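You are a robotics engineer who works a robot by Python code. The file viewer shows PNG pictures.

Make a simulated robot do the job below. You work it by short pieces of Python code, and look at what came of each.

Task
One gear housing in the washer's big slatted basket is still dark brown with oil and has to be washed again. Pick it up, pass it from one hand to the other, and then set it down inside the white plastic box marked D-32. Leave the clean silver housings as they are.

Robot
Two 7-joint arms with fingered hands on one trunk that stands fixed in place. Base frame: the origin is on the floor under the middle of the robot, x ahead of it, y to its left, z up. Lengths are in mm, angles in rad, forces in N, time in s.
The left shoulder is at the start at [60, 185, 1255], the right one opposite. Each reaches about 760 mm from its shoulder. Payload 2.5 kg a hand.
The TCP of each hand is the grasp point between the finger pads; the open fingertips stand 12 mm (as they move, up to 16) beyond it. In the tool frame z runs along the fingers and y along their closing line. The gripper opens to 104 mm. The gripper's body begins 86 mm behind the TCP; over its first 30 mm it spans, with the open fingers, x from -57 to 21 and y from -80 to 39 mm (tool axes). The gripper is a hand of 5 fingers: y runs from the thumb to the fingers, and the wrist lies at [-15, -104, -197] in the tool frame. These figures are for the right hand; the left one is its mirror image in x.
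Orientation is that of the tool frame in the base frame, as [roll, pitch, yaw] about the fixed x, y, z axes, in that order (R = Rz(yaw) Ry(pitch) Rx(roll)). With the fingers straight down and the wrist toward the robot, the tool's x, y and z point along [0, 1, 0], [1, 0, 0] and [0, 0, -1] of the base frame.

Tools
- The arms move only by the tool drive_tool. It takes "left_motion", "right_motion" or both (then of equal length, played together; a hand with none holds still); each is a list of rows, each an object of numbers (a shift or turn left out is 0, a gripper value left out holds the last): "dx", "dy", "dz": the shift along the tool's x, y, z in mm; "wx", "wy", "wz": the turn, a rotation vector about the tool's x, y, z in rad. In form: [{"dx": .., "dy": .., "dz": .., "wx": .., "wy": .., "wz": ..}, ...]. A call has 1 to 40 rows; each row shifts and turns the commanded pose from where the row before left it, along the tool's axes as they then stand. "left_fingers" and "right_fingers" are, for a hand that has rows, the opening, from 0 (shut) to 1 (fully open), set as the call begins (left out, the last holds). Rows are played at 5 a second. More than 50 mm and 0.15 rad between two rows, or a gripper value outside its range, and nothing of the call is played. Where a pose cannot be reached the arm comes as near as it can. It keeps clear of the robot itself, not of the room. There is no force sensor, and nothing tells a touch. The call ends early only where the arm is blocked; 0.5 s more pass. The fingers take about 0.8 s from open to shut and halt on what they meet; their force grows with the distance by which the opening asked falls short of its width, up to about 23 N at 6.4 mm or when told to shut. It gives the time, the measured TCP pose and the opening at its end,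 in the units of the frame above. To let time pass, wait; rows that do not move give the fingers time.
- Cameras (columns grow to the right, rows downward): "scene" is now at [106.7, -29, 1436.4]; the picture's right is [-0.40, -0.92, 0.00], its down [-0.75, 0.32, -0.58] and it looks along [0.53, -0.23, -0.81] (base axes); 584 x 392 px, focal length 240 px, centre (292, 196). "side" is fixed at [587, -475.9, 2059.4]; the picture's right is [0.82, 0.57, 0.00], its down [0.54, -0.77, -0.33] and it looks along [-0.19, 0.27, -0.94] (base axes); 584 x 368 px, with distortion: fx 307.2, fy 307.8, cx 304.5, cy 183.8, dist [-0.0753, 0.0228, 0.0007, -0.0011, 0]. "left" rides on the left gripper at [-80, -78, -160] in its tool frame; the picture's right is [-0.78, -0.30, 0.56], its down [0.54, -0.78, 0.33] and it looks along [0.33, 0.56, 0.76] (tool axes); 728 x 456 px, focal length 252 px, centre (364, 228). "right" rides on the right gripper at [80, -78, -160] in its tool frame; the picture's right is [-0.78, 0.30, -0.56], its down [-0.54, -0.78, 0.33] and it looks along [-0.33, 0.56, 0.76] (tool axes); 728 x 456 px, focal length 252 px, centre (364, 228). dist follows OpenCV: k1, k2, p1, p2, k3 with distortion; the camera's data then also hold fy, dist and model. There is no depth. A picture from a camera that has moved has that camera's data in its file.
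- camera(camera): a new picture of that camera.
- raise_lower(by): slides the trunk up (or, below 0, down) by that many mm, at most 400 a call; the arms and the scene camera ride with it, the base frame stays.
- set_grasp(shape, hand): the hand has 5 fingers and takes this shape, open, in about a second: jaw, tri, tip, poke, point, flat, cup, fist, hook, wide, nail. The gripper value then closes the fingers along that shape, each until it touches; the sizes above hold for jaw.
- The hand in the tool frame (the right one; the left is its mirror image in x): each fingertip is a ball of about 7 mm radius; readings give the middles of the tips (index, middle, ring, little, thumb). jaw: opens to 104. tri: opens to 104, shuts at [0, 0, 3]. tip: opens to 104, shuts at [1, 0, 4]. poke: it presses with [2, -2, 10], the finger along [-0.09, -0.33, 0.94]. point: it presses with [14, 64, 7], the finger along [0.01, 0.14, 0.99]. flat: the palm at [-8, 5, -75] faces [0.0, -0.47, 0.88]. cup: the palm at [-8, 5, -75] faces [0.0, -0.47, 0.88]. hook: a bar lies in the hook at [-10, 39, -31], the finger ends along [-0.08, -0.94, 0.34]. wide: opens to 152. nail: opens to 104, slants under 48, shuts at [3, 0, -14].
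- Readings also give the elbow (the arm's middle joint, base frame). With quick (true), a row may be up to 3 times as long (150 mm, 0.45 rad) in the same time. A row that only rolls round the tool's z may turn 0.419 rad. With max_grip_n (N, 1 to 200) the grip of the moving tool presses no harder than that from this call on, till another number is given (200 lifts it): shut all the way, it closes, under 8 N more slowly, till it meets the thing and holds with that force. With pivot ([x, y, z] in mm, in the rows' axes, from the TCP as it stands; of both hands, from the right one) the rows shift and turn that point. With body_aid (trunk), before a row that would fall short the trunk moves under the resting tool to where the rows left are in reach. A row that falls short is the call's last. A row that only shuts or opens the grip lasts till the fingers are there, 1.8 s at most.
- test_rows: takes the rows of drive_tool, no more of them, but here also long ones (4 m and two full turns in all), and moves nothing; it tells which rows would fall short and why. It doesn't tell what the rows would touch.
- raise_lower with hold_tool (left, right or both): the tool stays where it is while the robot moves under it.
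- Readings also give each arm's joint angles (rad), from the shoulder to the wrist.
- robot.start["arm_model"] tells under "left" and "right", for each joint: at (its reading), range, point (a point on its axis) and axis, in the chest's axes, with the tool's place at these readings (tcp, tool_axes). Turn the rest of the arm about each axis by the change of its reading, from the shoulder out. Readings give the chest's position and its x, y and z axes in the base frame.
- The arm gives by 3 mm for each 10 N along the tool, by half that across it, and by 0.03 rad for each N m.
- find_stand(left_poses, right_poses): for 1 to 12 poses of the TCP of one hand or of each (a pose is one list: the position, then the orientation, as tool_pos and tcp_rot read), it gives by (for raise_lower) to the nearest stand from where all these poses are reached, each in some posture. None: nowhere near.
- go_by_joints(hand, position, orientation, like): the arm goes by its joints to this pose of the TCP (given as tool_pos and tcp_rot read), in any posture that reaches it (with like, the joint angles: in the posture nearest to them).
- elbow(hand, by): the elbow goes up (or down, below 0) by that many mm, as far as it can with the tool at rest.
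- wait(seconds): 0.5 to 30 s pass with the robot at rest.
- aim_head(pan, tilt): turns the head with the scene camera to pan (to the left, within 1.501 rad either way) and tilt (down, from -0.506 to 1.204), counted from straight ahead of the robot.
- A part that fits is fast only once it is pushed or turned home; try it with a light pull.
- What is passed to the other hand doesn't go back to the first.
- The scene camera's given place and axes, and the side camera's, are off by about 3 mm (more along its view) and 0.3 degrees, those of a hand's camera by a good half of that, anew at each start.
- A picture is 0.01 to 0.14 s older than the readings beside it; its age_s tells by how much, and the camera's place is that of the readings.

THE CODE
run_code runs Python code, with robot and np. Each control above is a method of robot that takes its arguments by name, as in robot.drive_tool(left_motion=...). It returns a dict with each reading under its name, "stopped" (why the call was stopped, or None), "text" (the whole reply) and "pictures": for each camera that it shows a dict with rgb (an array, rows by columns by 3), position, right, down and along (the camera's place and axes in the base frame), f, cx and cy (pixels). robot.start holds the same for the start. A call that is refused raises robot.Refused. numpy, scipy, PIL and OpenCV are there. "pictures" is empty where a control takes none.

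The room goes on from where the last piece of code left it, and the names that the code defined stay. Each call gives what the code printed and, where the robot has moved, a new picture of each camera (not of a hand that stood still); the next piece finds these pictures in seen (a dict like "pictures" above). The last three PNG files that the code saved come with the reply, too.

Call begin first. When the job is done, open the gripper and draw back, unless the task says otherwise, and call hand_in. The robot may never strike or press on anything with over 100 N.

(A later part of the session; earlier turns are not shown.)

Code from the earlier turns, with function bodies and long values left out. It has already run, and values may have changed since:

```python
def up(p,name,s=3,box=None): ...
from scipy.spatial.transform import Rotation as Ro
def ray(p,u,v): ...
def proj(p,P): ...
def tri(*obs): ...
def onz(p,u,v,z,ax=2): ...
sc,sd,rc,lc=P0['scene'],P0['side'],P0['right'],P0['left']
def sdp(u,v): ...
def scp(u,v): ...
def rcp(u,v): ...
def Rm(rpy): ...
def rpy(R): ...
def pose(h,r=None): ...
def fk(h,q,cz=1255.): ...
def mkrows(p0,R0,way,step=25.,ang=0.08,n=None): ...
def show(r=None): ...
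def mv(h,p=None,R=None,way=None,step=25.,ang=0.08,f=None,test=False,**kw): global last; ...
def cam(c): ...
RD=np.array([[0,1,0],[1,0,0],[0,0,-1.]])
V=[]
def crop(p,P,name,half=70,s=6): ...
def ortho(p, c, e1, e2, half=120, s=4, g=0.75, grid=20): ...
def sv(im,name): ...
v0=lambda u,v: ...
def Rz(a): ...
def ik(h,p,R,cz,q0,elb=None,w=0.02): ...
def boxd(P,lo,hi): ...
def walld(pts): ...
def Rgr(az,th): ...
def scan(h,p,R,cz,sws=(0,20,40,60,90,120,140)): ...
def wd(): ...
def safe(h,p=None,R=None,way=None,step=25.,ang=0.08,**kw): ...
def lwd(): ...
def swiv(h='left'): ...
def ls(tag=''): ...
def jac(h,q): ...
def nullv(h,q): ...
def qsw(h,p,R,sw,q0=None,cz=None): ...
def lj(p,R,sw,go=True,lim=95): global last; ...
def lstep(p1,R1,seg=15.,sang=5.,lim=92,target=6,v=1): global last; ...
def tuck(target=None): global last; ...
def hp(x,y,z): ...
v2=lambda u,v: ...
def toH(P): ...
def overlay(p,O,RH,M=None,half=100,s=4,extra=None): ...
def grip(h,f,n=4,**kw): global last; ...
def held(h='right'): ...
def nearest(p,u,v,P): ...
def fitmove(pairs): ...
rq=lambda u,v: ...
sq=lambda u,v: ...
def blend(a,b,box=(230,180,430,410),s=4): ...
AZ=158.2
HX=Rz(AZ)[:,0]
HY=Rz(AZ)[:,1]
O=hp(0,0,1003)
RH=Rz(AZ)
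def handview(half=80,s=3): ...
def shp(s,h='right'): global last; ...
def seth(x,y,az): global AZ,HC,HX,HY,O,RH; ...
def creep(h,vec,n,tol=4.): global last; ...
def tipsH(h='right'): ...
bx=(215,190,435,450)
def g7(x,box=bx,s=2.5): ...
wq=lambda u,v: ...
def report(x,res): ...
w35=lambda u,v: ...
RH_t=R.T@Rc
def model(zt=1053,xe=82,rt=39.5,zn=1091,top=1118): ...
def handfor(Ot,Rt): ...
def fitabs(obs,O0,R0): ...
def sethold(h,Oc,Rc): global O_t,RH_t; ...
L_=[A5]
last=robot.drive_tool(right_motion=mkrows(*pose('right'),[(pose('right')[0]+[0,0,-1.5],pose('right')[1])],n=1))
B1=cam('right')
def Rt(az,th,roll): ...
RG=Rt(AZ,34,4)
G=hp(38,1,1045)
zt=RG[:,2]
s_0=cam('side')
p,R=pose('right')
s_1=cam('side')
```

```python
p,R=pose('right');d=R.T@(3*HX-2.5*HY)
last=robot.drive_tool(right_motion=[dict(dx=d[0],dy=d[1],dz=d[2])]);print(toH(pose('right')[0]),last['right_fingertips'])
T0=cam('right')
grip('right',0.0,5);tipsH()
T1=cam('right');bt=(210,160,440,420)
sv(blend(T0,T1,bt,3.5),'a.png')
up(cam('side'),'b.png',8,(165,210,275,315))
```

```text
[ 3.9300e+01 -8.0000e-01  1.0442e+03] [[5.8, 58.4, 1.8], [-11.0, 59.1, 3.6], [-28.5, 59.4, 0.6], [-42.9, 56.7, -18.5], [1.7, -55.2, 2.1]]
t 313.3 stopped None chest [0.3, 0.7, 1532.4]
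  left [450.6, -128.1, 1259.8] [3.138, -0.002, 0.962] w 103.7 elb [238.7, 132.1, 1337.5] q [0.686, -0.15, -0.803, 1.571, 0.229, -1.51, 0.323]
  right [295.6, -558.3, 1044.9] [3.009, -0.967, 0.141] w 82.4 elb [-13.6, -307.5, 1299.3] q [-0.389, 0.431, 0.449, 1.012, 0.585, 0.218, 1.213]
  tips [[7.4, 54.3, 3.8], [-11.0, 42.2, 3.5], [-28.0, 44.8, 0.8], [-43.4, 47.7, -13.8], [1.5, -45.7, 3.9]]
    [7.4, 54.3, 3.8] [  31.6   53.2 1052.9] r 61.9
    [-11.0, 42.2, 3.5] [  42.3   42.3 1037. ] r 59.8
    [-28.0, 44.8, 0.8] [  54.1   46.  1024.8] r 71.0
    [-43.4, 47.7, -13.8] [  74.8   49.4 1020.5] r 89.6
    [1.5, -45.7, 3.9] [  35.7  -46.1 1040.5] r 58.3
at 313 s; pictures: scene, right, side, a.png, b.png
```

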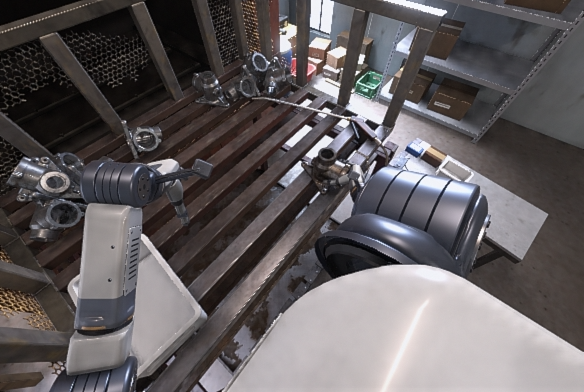

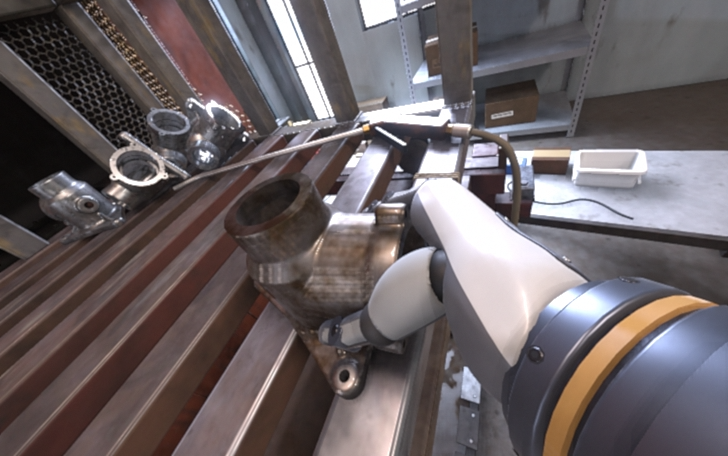

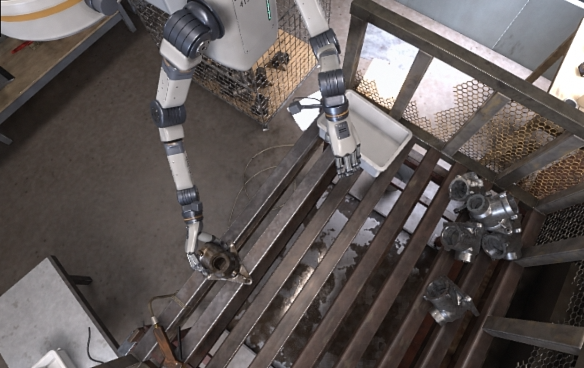

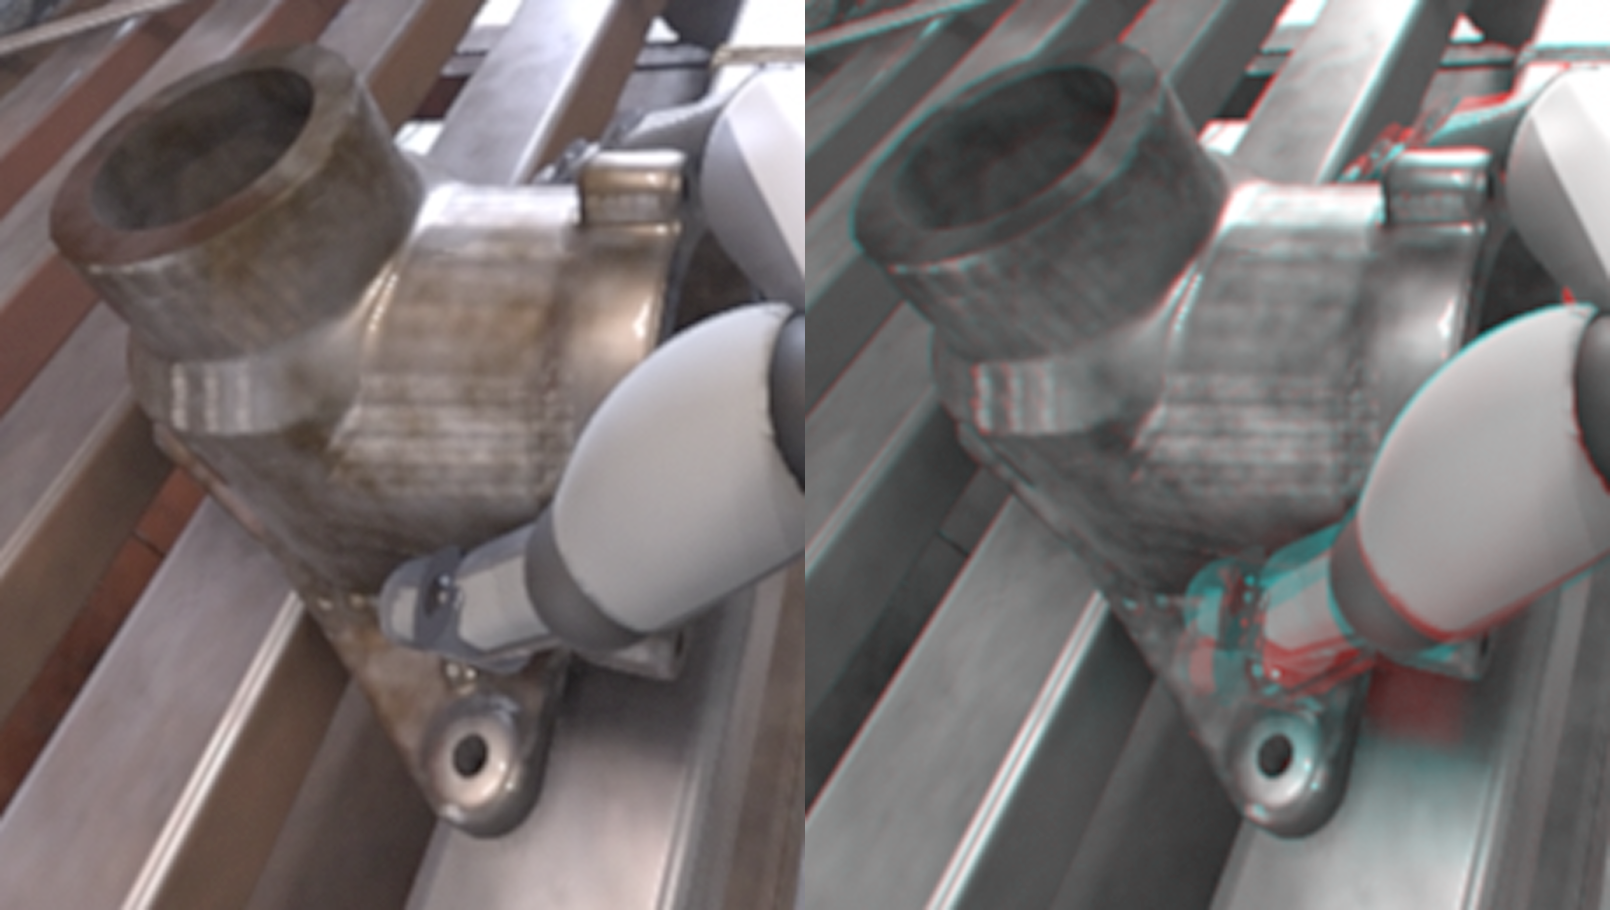

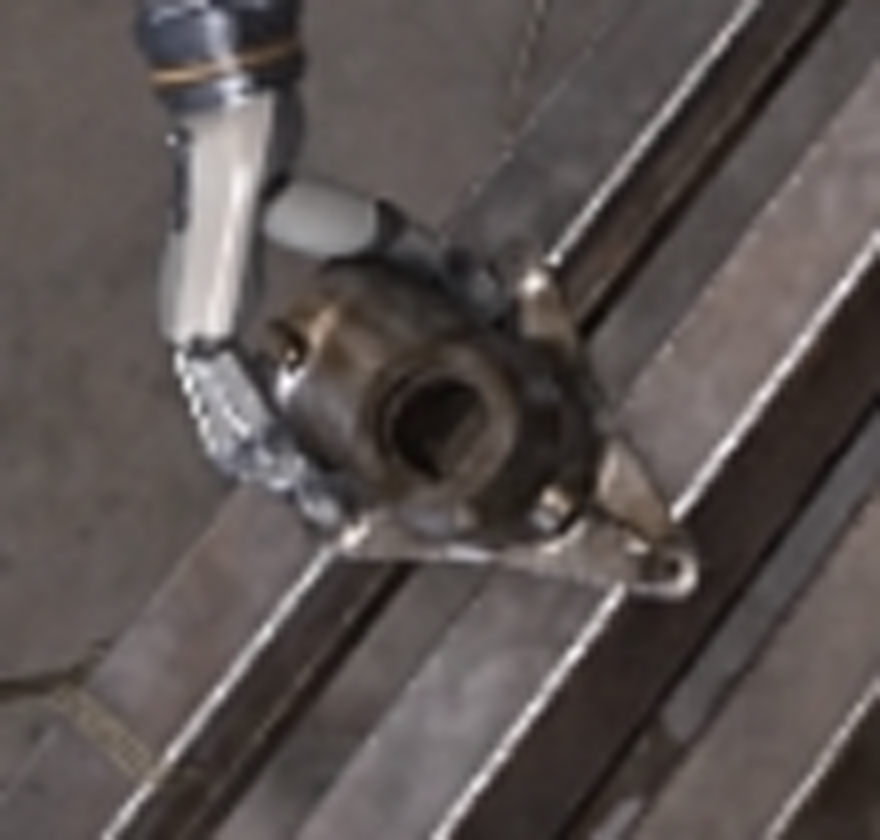

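```python
U=[T1]
for i in range(4):
    p,R=pose('right');d=R.T@[0,0,2.]
    last=robot.drive_tool(right_motion=[dict(dx=d[0],dy=d[1],dz=d[2])]*3)
    print(last['right_tool_pos'],last['right_tcp_rot'],last['right_width'],last['right_fingertips'],last['stopped']);U.append(cam('right'))
sv(np.hstack([blend(U[i],U[i+1],bt,2.3)[:,529:] for i in (1,2,3)]),'a.png');sv(blend(U[0],U[4],bt,3.5),'b.png')
```

```text
[295.8, -558.5, 1046.0] [3.024, -0.965, 0.125] 81.5 [[5.6, 52.8, 4.0], [-11.0, 42.2, 3.5], [-28.0, 44.8, 0.8], [-41.7, 47.4, -14.5], [0.7, -45.6, 3.7]] None
[295.8, -559.4, 1052.7] [3.018, -0.965, 0.133] 81.6 [[5.9, 49.7, 5.0], [-13.4, 42.3, 3.9], [-28.0, 44.8, 0.8], [-41.7, 47.4, -14.5], [-2.2, -45.0, 3.8]] None
[297.2, -560.4, 1058.5] [3.015, -0.962, 0.137] 82.4 [[4.1, 49.2, 5.5], [-13.8, 44.1, 3.8], [-28.0, 44.8, 0.8], [-43.1, 46.8, -14.3], [-1.5, -43.3, 3.4]] None
[296.6, -560.4, 1067.4] [3.016, -0.965, 0.133] 85.0 [[3.2, 53.7, 5.4], [-13.8, 44.1, 3.8], [-28.0, 44.8, 0.8], [-43.0, 46.6, -14.7], [-1.2, -45.4, 4.0]] None
at 318 s; pictures: scene, right, side, a.png, b.png
```

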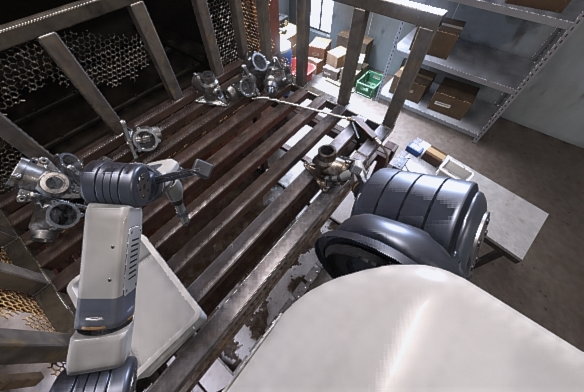

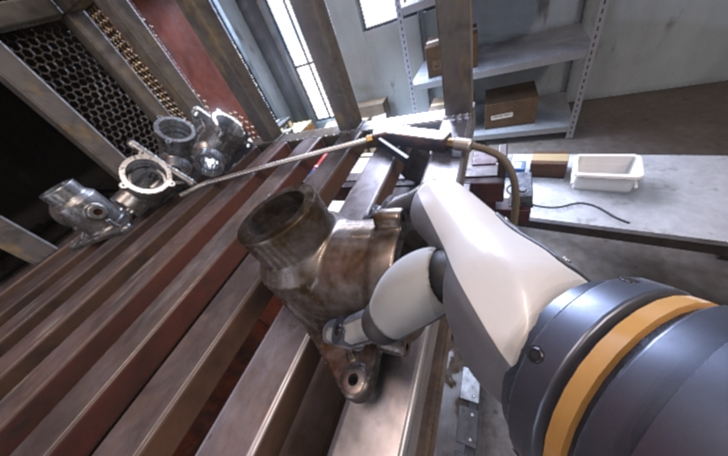

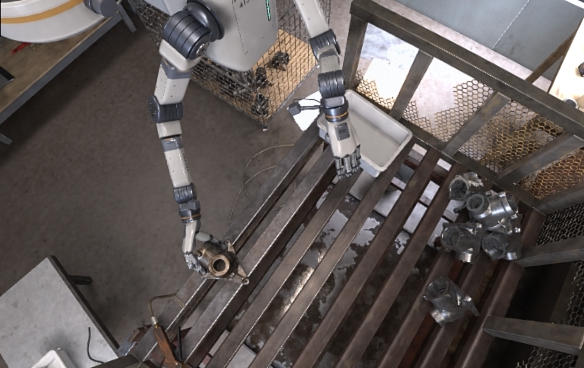

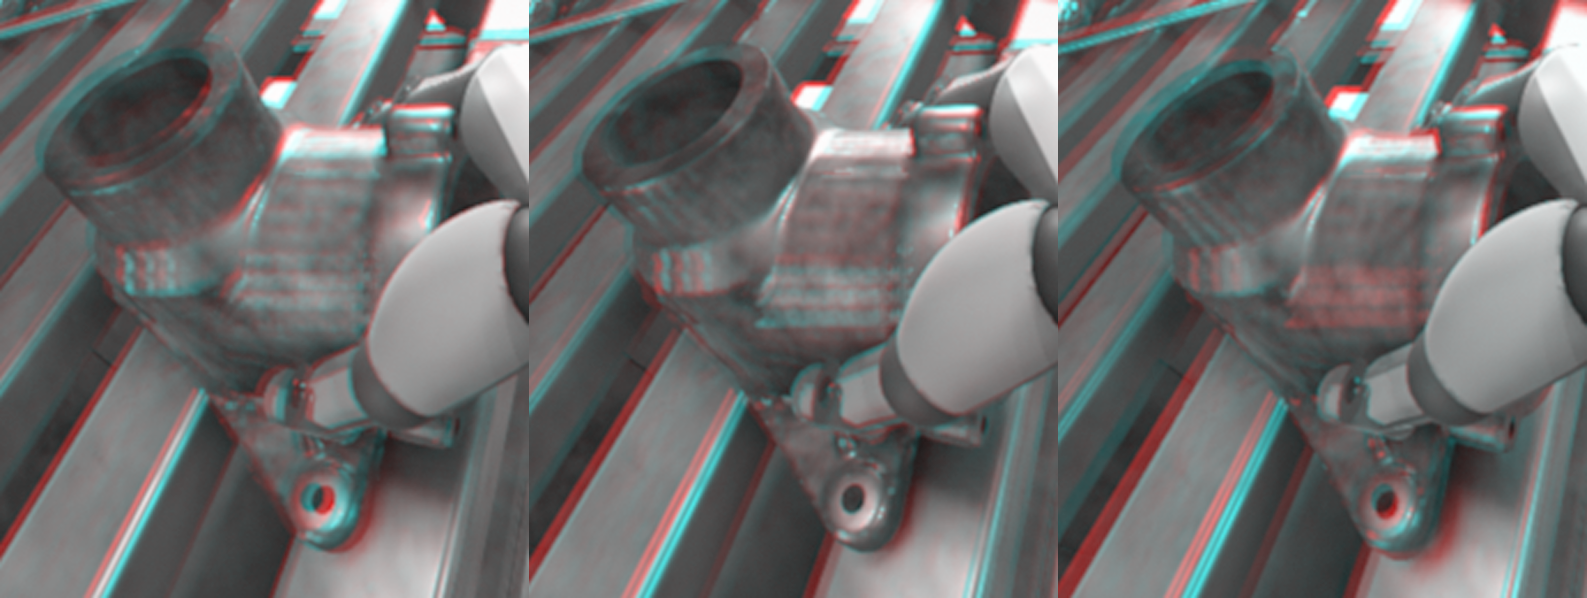

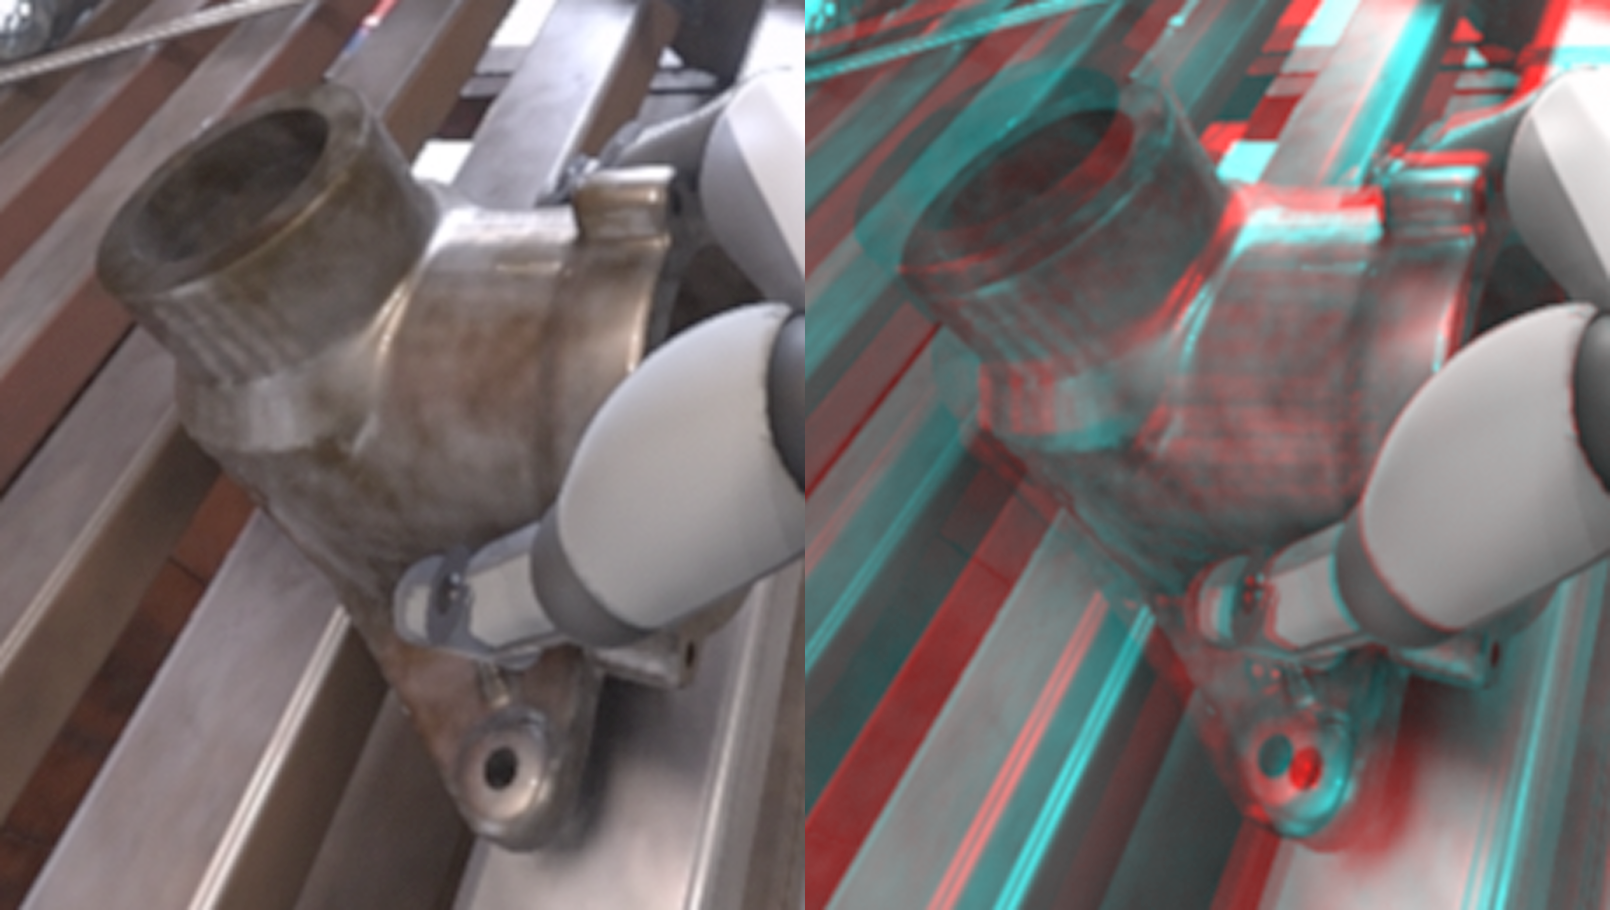

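```python
last=robot.wait(seconds=3);U.append(cam('right'));print(last['right_tool_pos'],last['right_fingertips'])
for i in range(2):
    p,R=pose('right');d=R.T@[0,0,2.]
    last=robot.drive_tool(right_motion=[dict(dx=d[0],dy=d[1],dz=d[2])]*3)
    print(last['right_tool_pos'],last['right_tcp_rot'],last['right_width'],last['right_fingertips'],last['stopped']);U.append(cam('right'))
    if last['right_width']<72: break
sv(np.hstack([blend(U[i],U[i+1],bt,2.3)[:,529:] for i in range(4,len(U)-1)]),'a.png');sv(blend(U[0],U[-1],bt,3.5),'b.png')
```

```text
[296.4, -560.4, 1067.6] [[4.1, 52.7, 4.4], [-12.7, 44.8, 5.2], [-28.0, 44.8, 0.8], [-43.0, 46.6, -14.7], [-0.8, -44.9, 4.0]]
[295.1, -560.4, 1075.1] [3.015, -0.966, 0.136] 84.9 [[3.9, 52.1, 5.3], [-11.7, 43.4, 4.3], [-28.0, 44.8, 0.8], [-43.2, 45.9, -13.8], [-0.8, -44.9, 4.0]] None
[295.4, -559.5, 1079.4] [3.018, -0.962, 0.13] 86.1 [[3.9, 52.1, 5.3], [-11.2, 45.2, 4.9], [-28.0, 44.8, 0.8], [-43.0, 47.3, -14.6], [-0.8, -44.9, 4.0]] None
at 323 s; pictures: scene, right, side, a.png, b.png
```

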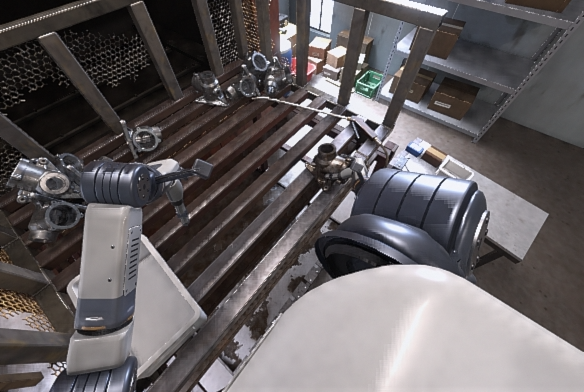

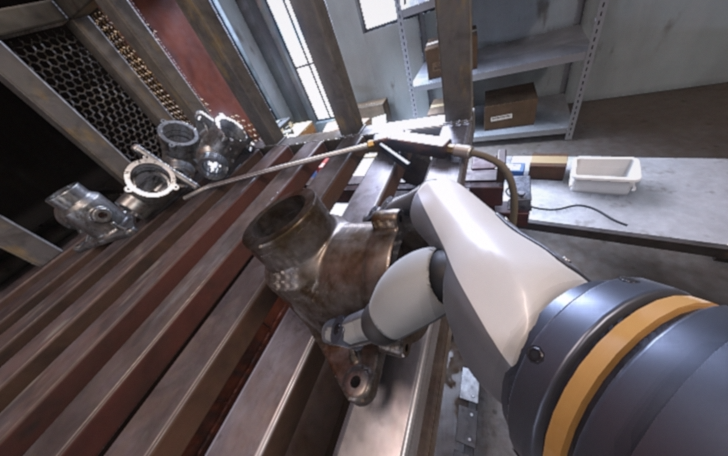

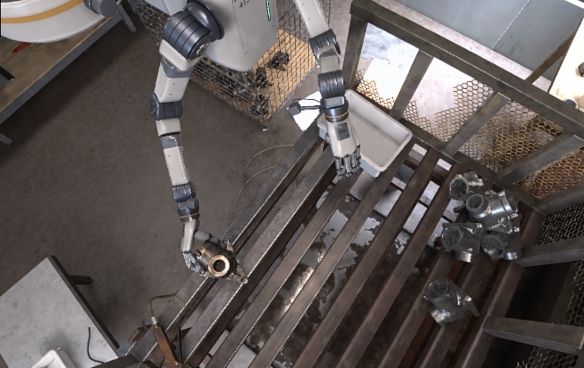

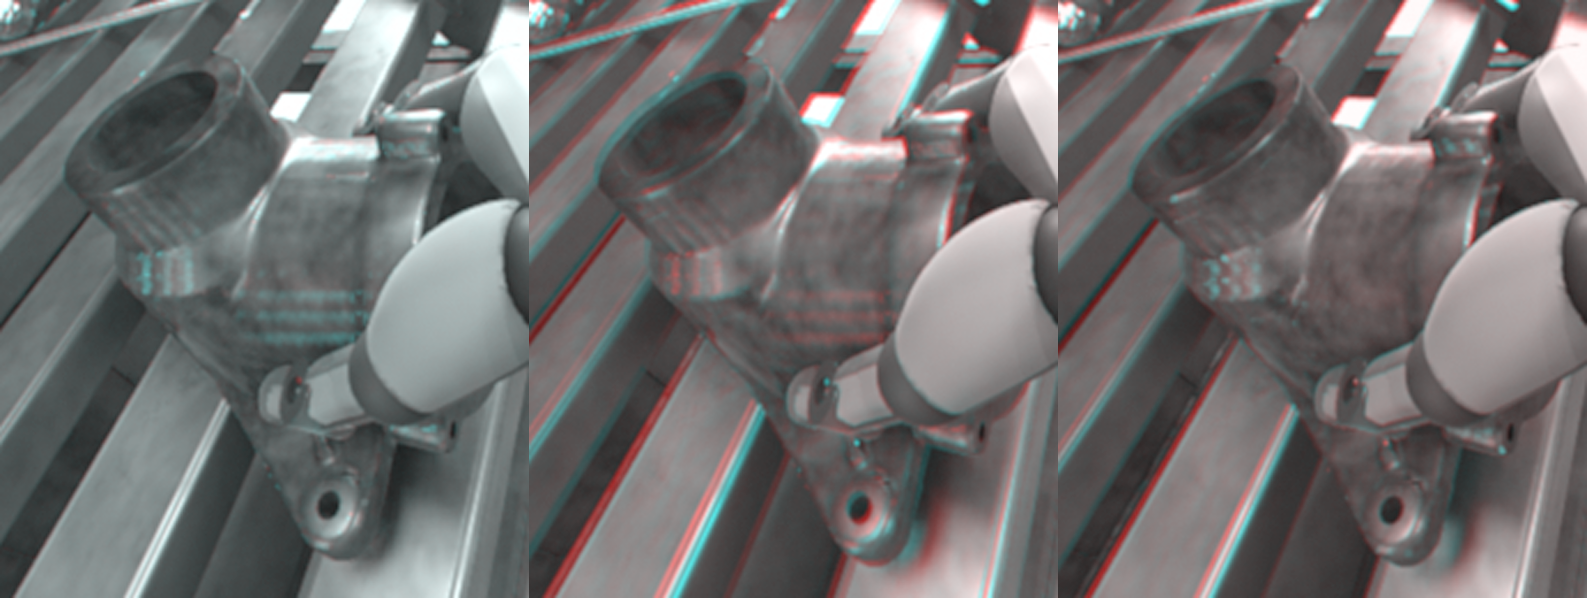

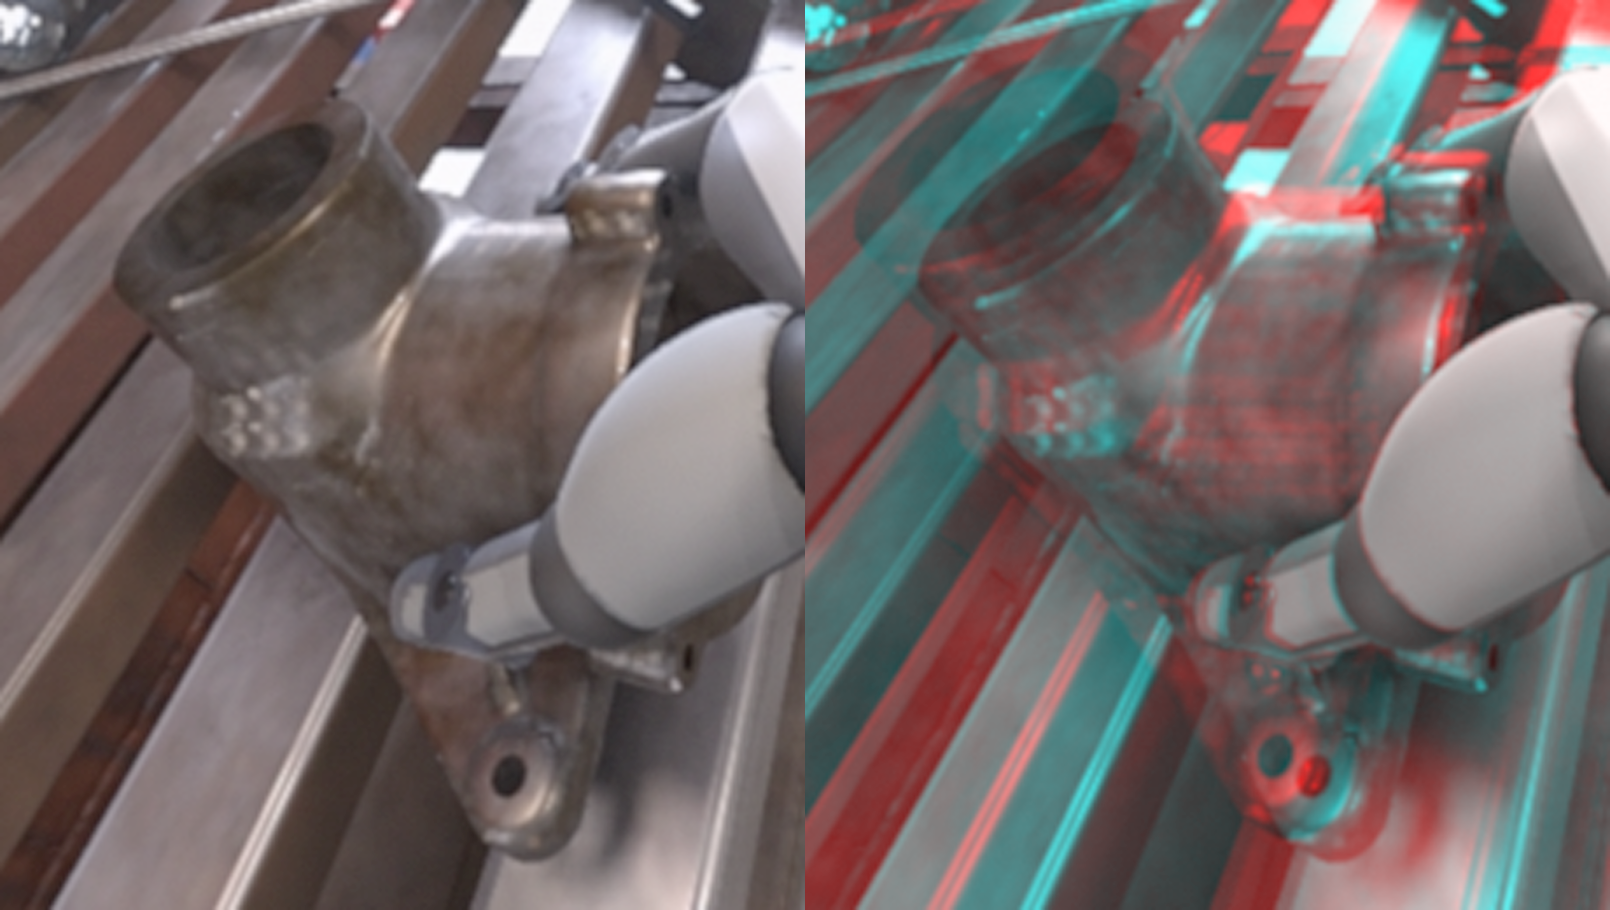

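```python
t35=lambda u,v:(210+u/3.5,160+v/3.5)
cH=hp(0,0,1003);pairs=[]
for P,a0,a1 in [(hp(38.5,-62,1014),(468,755),(508,777)),(hp(0,0,1118),(203,148),(242,197)),(hp(65,6,1099),(582,180),(572,205)),(hp(84,-41,1036),(678,657),(689,660))]:
    pairs.append((nearest(U[0],*t35(*a0),P),U[-1],t35(*a1),1))
x,res=fitmove(pairs);report(x,res)
sethold('right',O+x[:3],Ro.from_rotvec(x[3:]).as_matrix()@RH);print(RH_t.round(2))
sd2=dict(sd);sd2['position']=sd['position']-[0,0,279]
print('torso corner',tri((sd,257,120),(sd2,252,85)),'emblem',tri((sd,277,73),(sd2,268,7)))
def Lrel(az,tilt=8,h=72,r=30):
    R=Rz(az)@RD
    Rl=Ro.from_rotvec([0,-np.radians(tilt),0]).as_matrix()@R
    return np.array([r*np.cos(np.radians(az)),r*np.sin(np.radians(az)),h]),Rl
def armpts(pts,p,R,h):
    t=np.linspace(0,1,8)[:,None];sg=-1 if h=='left' else 1
    return np.vstack([pts[1]+(pts[3]-pts[1])*t,pts[3]+(pts[5]-pts[3])*t,pts[5]+(p+R@[-15*sg,-25,-100]-pts[5])*t,[p+R@[80*sg,-78,-160]]])
for cz in (1533,1470):
 for (x_,y_,az,roll) in [(430,-100,200,0),(450,-110,205,0),(450,-120,215,20),(440,-130,225,30)]:
    Rh=Rz(az)@Ro.from_rotvec([np.radians(roll),0,0]).as_matrix();Oh=np.array([x_,y_,1030+65*np.sin(np.radians(roll))])
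    pr,Rr=handfor(Oh,Rh);pl,Rl=Lrel(-130,0);pl=Oh+Rh@pl;Rl=Rh@Rl
    ql,el,Pl,ml=qsw('left',pl,Rl,25,q0=[0.5,-0.1,-0.7,1.2,-0.3,-1.7,1.3],cz=cz)
    qr,er,Pr,mr=qsw('right',pr,Rr,50,q0=[-0.2,0.4,0.1,1.6,0,-0.5,1.6],cz=cz)
    a_,b_=armpts(Pl,pl,Rl,'left'),armpts(Pr,pr,Rr,'right')
    print(cz,x_,y_,az,roll,'L',ql.round(2),'e%.0f m%.2f wall%.0f'%(el,ml,walld(Pl)),'R',qr.round(2),'e%.0f m%.2f'%(er,mr),'wr',Pr[5].round(),'elb',Pr[3].round(),'arms %.0f'%np.linalg.norm(a_[:,None]-b_[None],axis=2).min())
```

```text
shift H [ 7.5 -0.8 14.9] rot H deg [-3.6 -8.4 -0.6] [0.7 0.5 0.4 0.7]
foot [ 7.5000e+00 -8.0000e-01  1.0179e+03]
earB [-8.9400e+01 -3.0000e-01  1.0035e+03]
earA [  44.2  -62.9 1027.4]
earC [  46.    60.8 1019.7]
frontedge [  54.    -1.1 1024.9]
mouthlow [ 8.770e+01 -5.000e-01  1.043e+03]
pinch [ -23.3   27.3 1076.4]
tcp in housing [40.8 -1.9 56.1]
[[-0.44 -0.12  0.89]
 [-0.    0.99  0.13]
 [-0.9   0.06 -0.44]]
torso corner (array([-79. ,  67.8, 699.8]), [9.3, 9.3]) emblem (array([  77. ,   75.8, 1156.5]), [1.2, 1.2])
1533 430 -100 200 0 L [ 0.95 -0.4  -1.57  0.62  0.57 -1.68  2.37] e12 m0.00 wall155 R [-0.31  0.12 -0.59  1.5  -1.55 -0.96  3.  ] e7 m0.00 wr [ 182.  -68. 1154.] elb [  -5. -206. 1271.] arms 145
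1533 450 -110 205 0 L [ 0.99 -0.4  -1.57  0.58  0.63 -1.63  2.41] e28 m0.00 wall155 R [-0.25  0.21 -0.59  1.47  1.6   0.86 -0.06] e0 m0.61 wr [ 198. -101. 1145.] elb [  10. -231. 1271.] arms 146
1533 450 -120 215 20 L [ 0.64 -0.27 -0.99  1.01 -0.01 -1.76  2.49] e0 m0.13 wall142 R [-0.21  0.34 -0.72  1.39  1.3   0.97  0.02] e0 m0.74 wr [ 181. -128. 1121.] elb [  21. -262. 1276.] arms 157
1533 440 -130 225 30 L [ 0.53 -0.18 -1.07  1.26 -0.   -1.78  2.78] e0 m0.22 wall132 R [-0.21  0.45 -0.74  1.33  1.05  0.99  0.2 ] e0 m0.85 wr [ 170. -178. 1105.] elb [  22. -291. 1287.] arms 157
1470 430 -100 200 0 L [ 1.05 -0.4  -1.48  0.72  0.58 -1.87  2.34] e0 m0.00 wall146 R [ 0.12  0.51 -1.28  1.78 -1.03 -1.56  3.  ] e0 m0.00 wr [ 180.  -69. 1145.] elb [  95. -301. 1228.] arms 132
1470 450 -110 205 0 L [ 1.12 -0.4  -1.57  0.67  0.75 -1.8   2.41] e16 m0.00 wall144 R [ 0.11  0.59 -1.19  1.79 -1.02 -1.37  3.  ] e0 m0.00 wr [ 198. -101. 1145.] elb [  92. -320. 1238.] arms 139
1470 450 -120 215 20 L [ 0.69 -0.26 -0.95  1.21  0.   -1.97  2.44] e0 m0.04 wall137 R [-0.17  0.54 -0.88  1.73  1.62  1.09 -0.26] e0 m0.78 wr [ 181. -128. 1121.] elb [  33. -311. 1232.] arms 143
1470 440 -130 225 30 L [ 0.59 -0.18 -1.03  1.44  0.02 -1.98  2.74] e0 m0.02 wall129 R [-0.31  0.58 -0.69  1.69  1.23  0.9  -0.04] e0 m0.82 wr [ 170. -178. 1105.] elb [   3. -322. 1243.] arms 157
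at 323 s; pictures: none, as the robot has not moved
```

```python
p,R=pose('right')
Rp=Ro.from_rotvec(HY*np.radians(12)).as_matrix()@R
print((Rp@RH_t)[:,0].round(2))
safe('right',p+[0,0,-4],Rp,ang=0.025)
U.append(cam('right'));print(last['right_fingertips'])
safe('right',way=[(p+[0,60,-4],Rp)],step=6)
U.append(cam('right'));print(last['right_fingertips'])
sv(np.hstack([blend(U[i],U[i+1],bt,3.4)[:,782:] for i in (-3,-2)]),'a.png')
```

```text
[-1.   -0.02 -0.06]
every row is in reach
right fingertips at the last pose, as now bent (base frame): [[302.0, -611.0, 1080.0], [296.0, -605.0, 1065.0], [285.0, -606.0, 1052.0], [267.0, -609.0, 1044.0], [298.0, -514.0, 1070.0]]
t 324.9 stopped None chest [0.7, -0.8, 1534.0]
  left [451.4, -132.0, 1260.0] [3.139, -0.002, 0.962] w 103.7 elb [234.9, 131.8, 1334.7] q [0.686, -0.15, -0.803, 1.571, 0.229, -1.51, 0.323]
  right [295.3, -559.5, 1075.6] [2.973, -1.173, 0.171] w 86.6 elb [-26.1, -317.6, 1309.3] q [-0.435, 0.473, 0.368, 0.988, 0.635, 0.443, 1.389]
[[4.8, 50.7, 5.2], [-11.2, 45.2, 4.9], [-28.0, 44.8, 0.8], [-43.6, 44.8, -12.3], [-0.8, -44.9, 4.0]]
every row is in reach
right fingertips at the last pose, as now bent (base frame): [[302.0, -550.0, 1081.0], [296.0, -545.0, 1065.0], [285.0, -547.0, 1052.0], [267.0, -547.0, 1042.0], [299.0, -455.0, 1070.0]]
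t 327.6 stopped None chest [0.7, -0.5, 1534.0]
  left [451.5, -131.8, 1260.0] [3.139, -0.002, 0.962] w 103.7 elb [234.9, 131.8, 1334.7] q [0.686, -0.15, -0.803, 1.571, 0.229, -1.51, 0.323]
  right [295.1, -500.5, 1074.6] [2.961, -1.177, 0.182] w 87.9 elb [-46.2, -263.8, 1295.6] q [-0.494, 0.264, 0.457, 1.223, 0.627, 0.374, 1.201]
[[4.6, 50.7, 5.6], [-12.8, 45.2, 6.6], [-28.0, 44.8, 0.8], [-45.1, 46.5, -12.9], [1.2, -44.9, 3.8]]
at 328 s; pictures: scene, right, side, a.png
```

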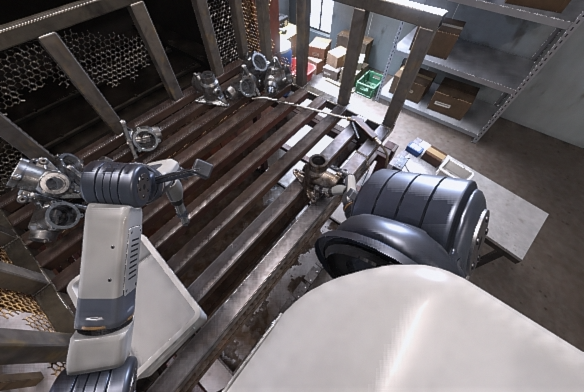

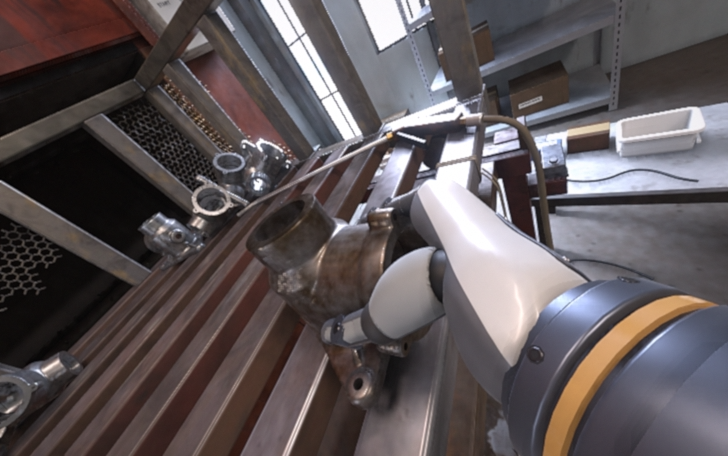

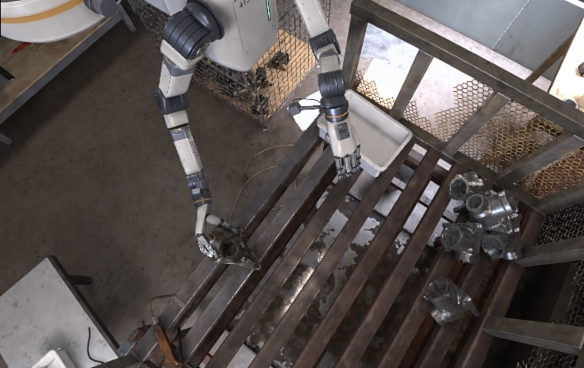

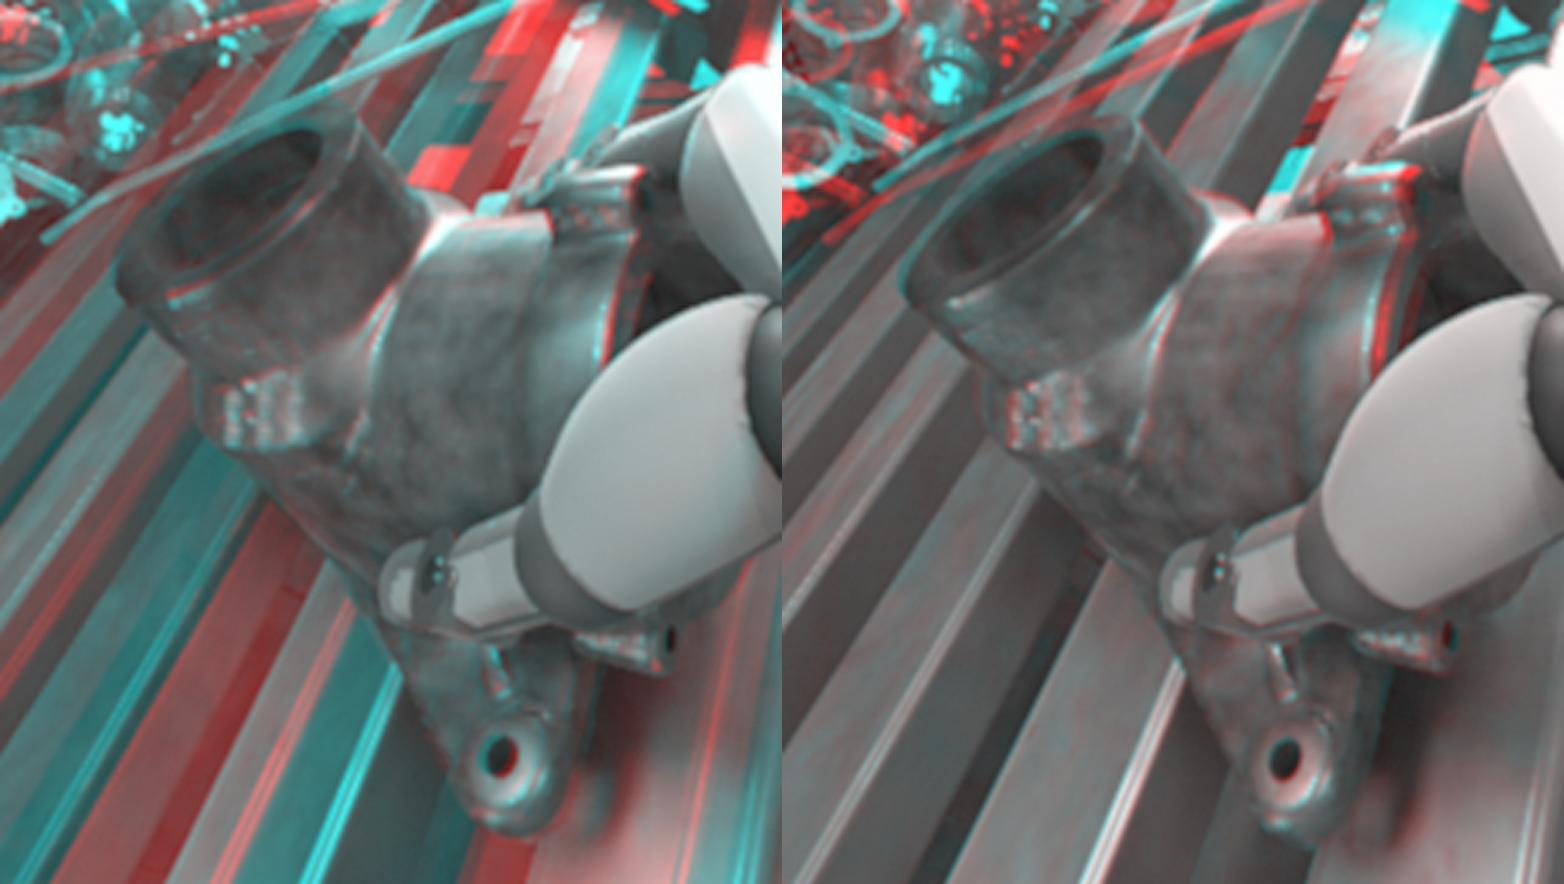

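```python
p,R=pose('right')
safe('right',p+[0,50,0],R,step=10)
U.append(cam('right'));print(last['right_fingertips'])
last=robot.wait(seconds=4)
U.append(cam('right'));print(last['right_fingertips'],last['right_width'])
sv(np.hstack([blend(U[i],U[i+1],bt,3.4)[:,782:] for i in (-3,-2)]),'a.png')
```

```text
every row is in reach
right fingertips at the last pose, as now bent (base frame): [[303.0, -499.0, 1081.0], [297.0, -495.0, 1063.0], [286.0, -496.0, 1052.0], [267.0, -498.0, 1041.0], [300.0, -405.0, 1070.0]]
t 329.1 stopped None chest [0.5, -0.2, 1534.0]
  left [451.3, -131.6, 1260.1] [3.139, -0.002, 0.962] w 103.7 elb [234.9, 131.8, 1334.7] q [0.686, -0.15, -0.805, 1.571, 0.229, -1.51, 0.323]
  right [296.5, -449.3, 1077.0] [2.936, -1.188, 0.203] w 86.5 elb [-56.9, -222.7, 1292.9] q [-0.52, 0.101, 0.475, 1.365, 0.602, 0.367, 1.089]
[[4.3, 46.1, 5.2], [-9.9, 44.3, 6.1], [-28.0, 44.8, 0.8], [-46.5, 43.3, -13.3], [4.7, -43.5, 4.3]]
[[5.3, 43.1, 6.1], [-9.8, 44.3, 4.8], [-28.0, 44.8, 0.8], [-43.2, 46.6, -13.7], [2.3, -44.8, 3.8]] 84.1
at 333 s; pictures: scene, right, side, a.png
```

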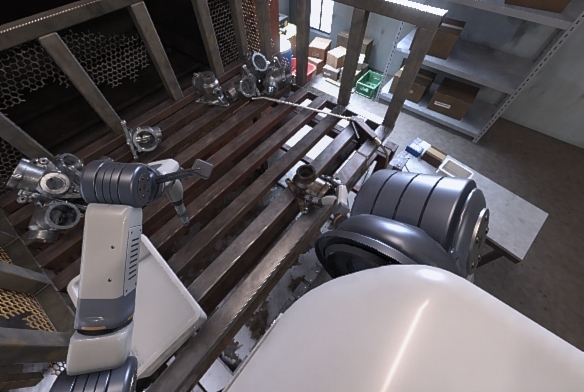

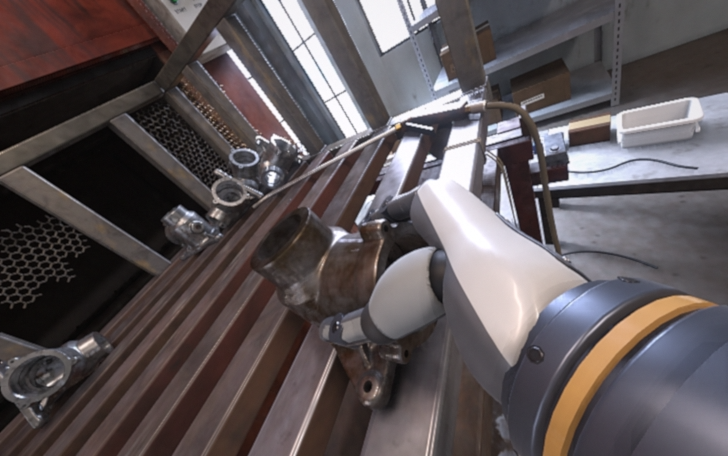

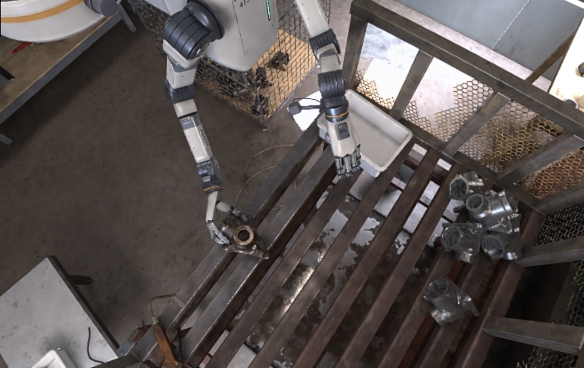

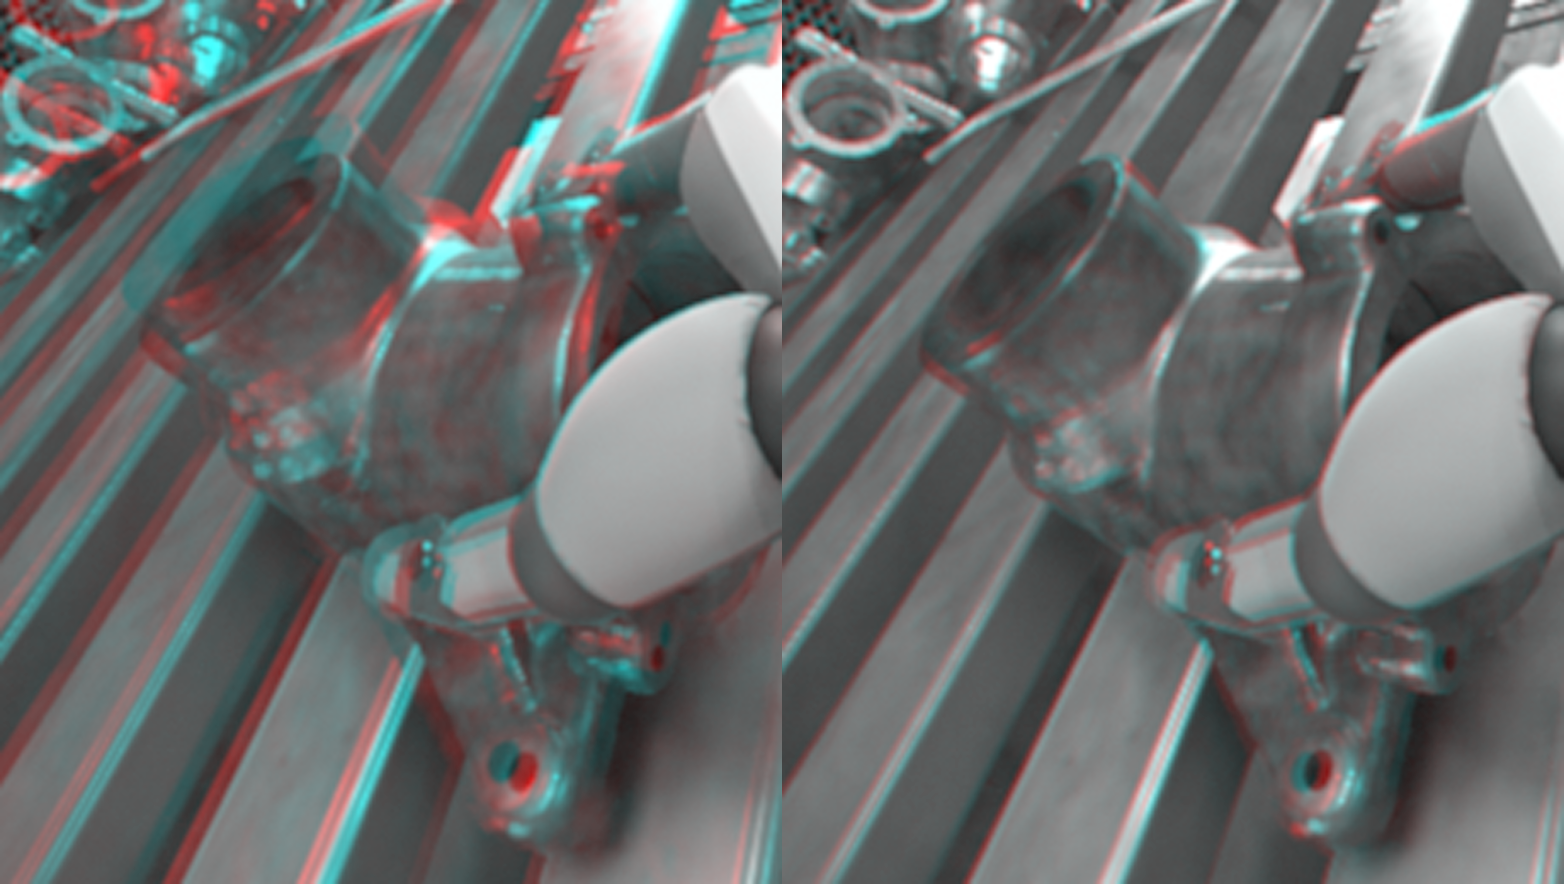

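```python
p,R=pose('right');d=R.T@[0,0,-2.]
U=[U[-1]]
for i in range(3):
    last=robot.drive_tool(right_motion=[dict(dx=d[0],dy=d[1],dz=d[2])]*3)
    print(last['right_tool_pos'],last['right_tcp_rot'],last['right_width'],last['right_fingertips']);U.append(cam('right'))
sv(np.hstack([blend(U[i],U[i+1],bt,2.3)[:,529:] for i in range(3)]),'a.png')
```

```text
[294.8, -449.0, 1073.4] [2.935, -1.205, 0.205] 85.3 [[4.4, 44.5, 7.6], [-8.9, 44.2, 5.3], [-28.0, 44.8, 0.8], [-43.2, 46.6, -13.7], [2.3, -44.8, 3.8]]
[295.4, -448.3, 1068.7] [2.94, -1.212, 0.203] 84.8 [[4.4, 44.5, 7.6], [-10.2, 44.2, 3.9], [-28.0, 44.8, 0.8], [-43.2, 46.6, -13.7], [3.4, -43.8, 4.3]]
[294.5, -450.3, 1066.3] [2.915, -1.199, 0.223] 83.1 [[5.6, 45.1, 5.8], [-12.4, 45.2, 5.0], [-26.7, 46.0, -0.6], [-39.1, 47.5, -15.1], [3.4, -44.3, 4.2]]
at 336 s; pictures: scene, right, side, a.png
```

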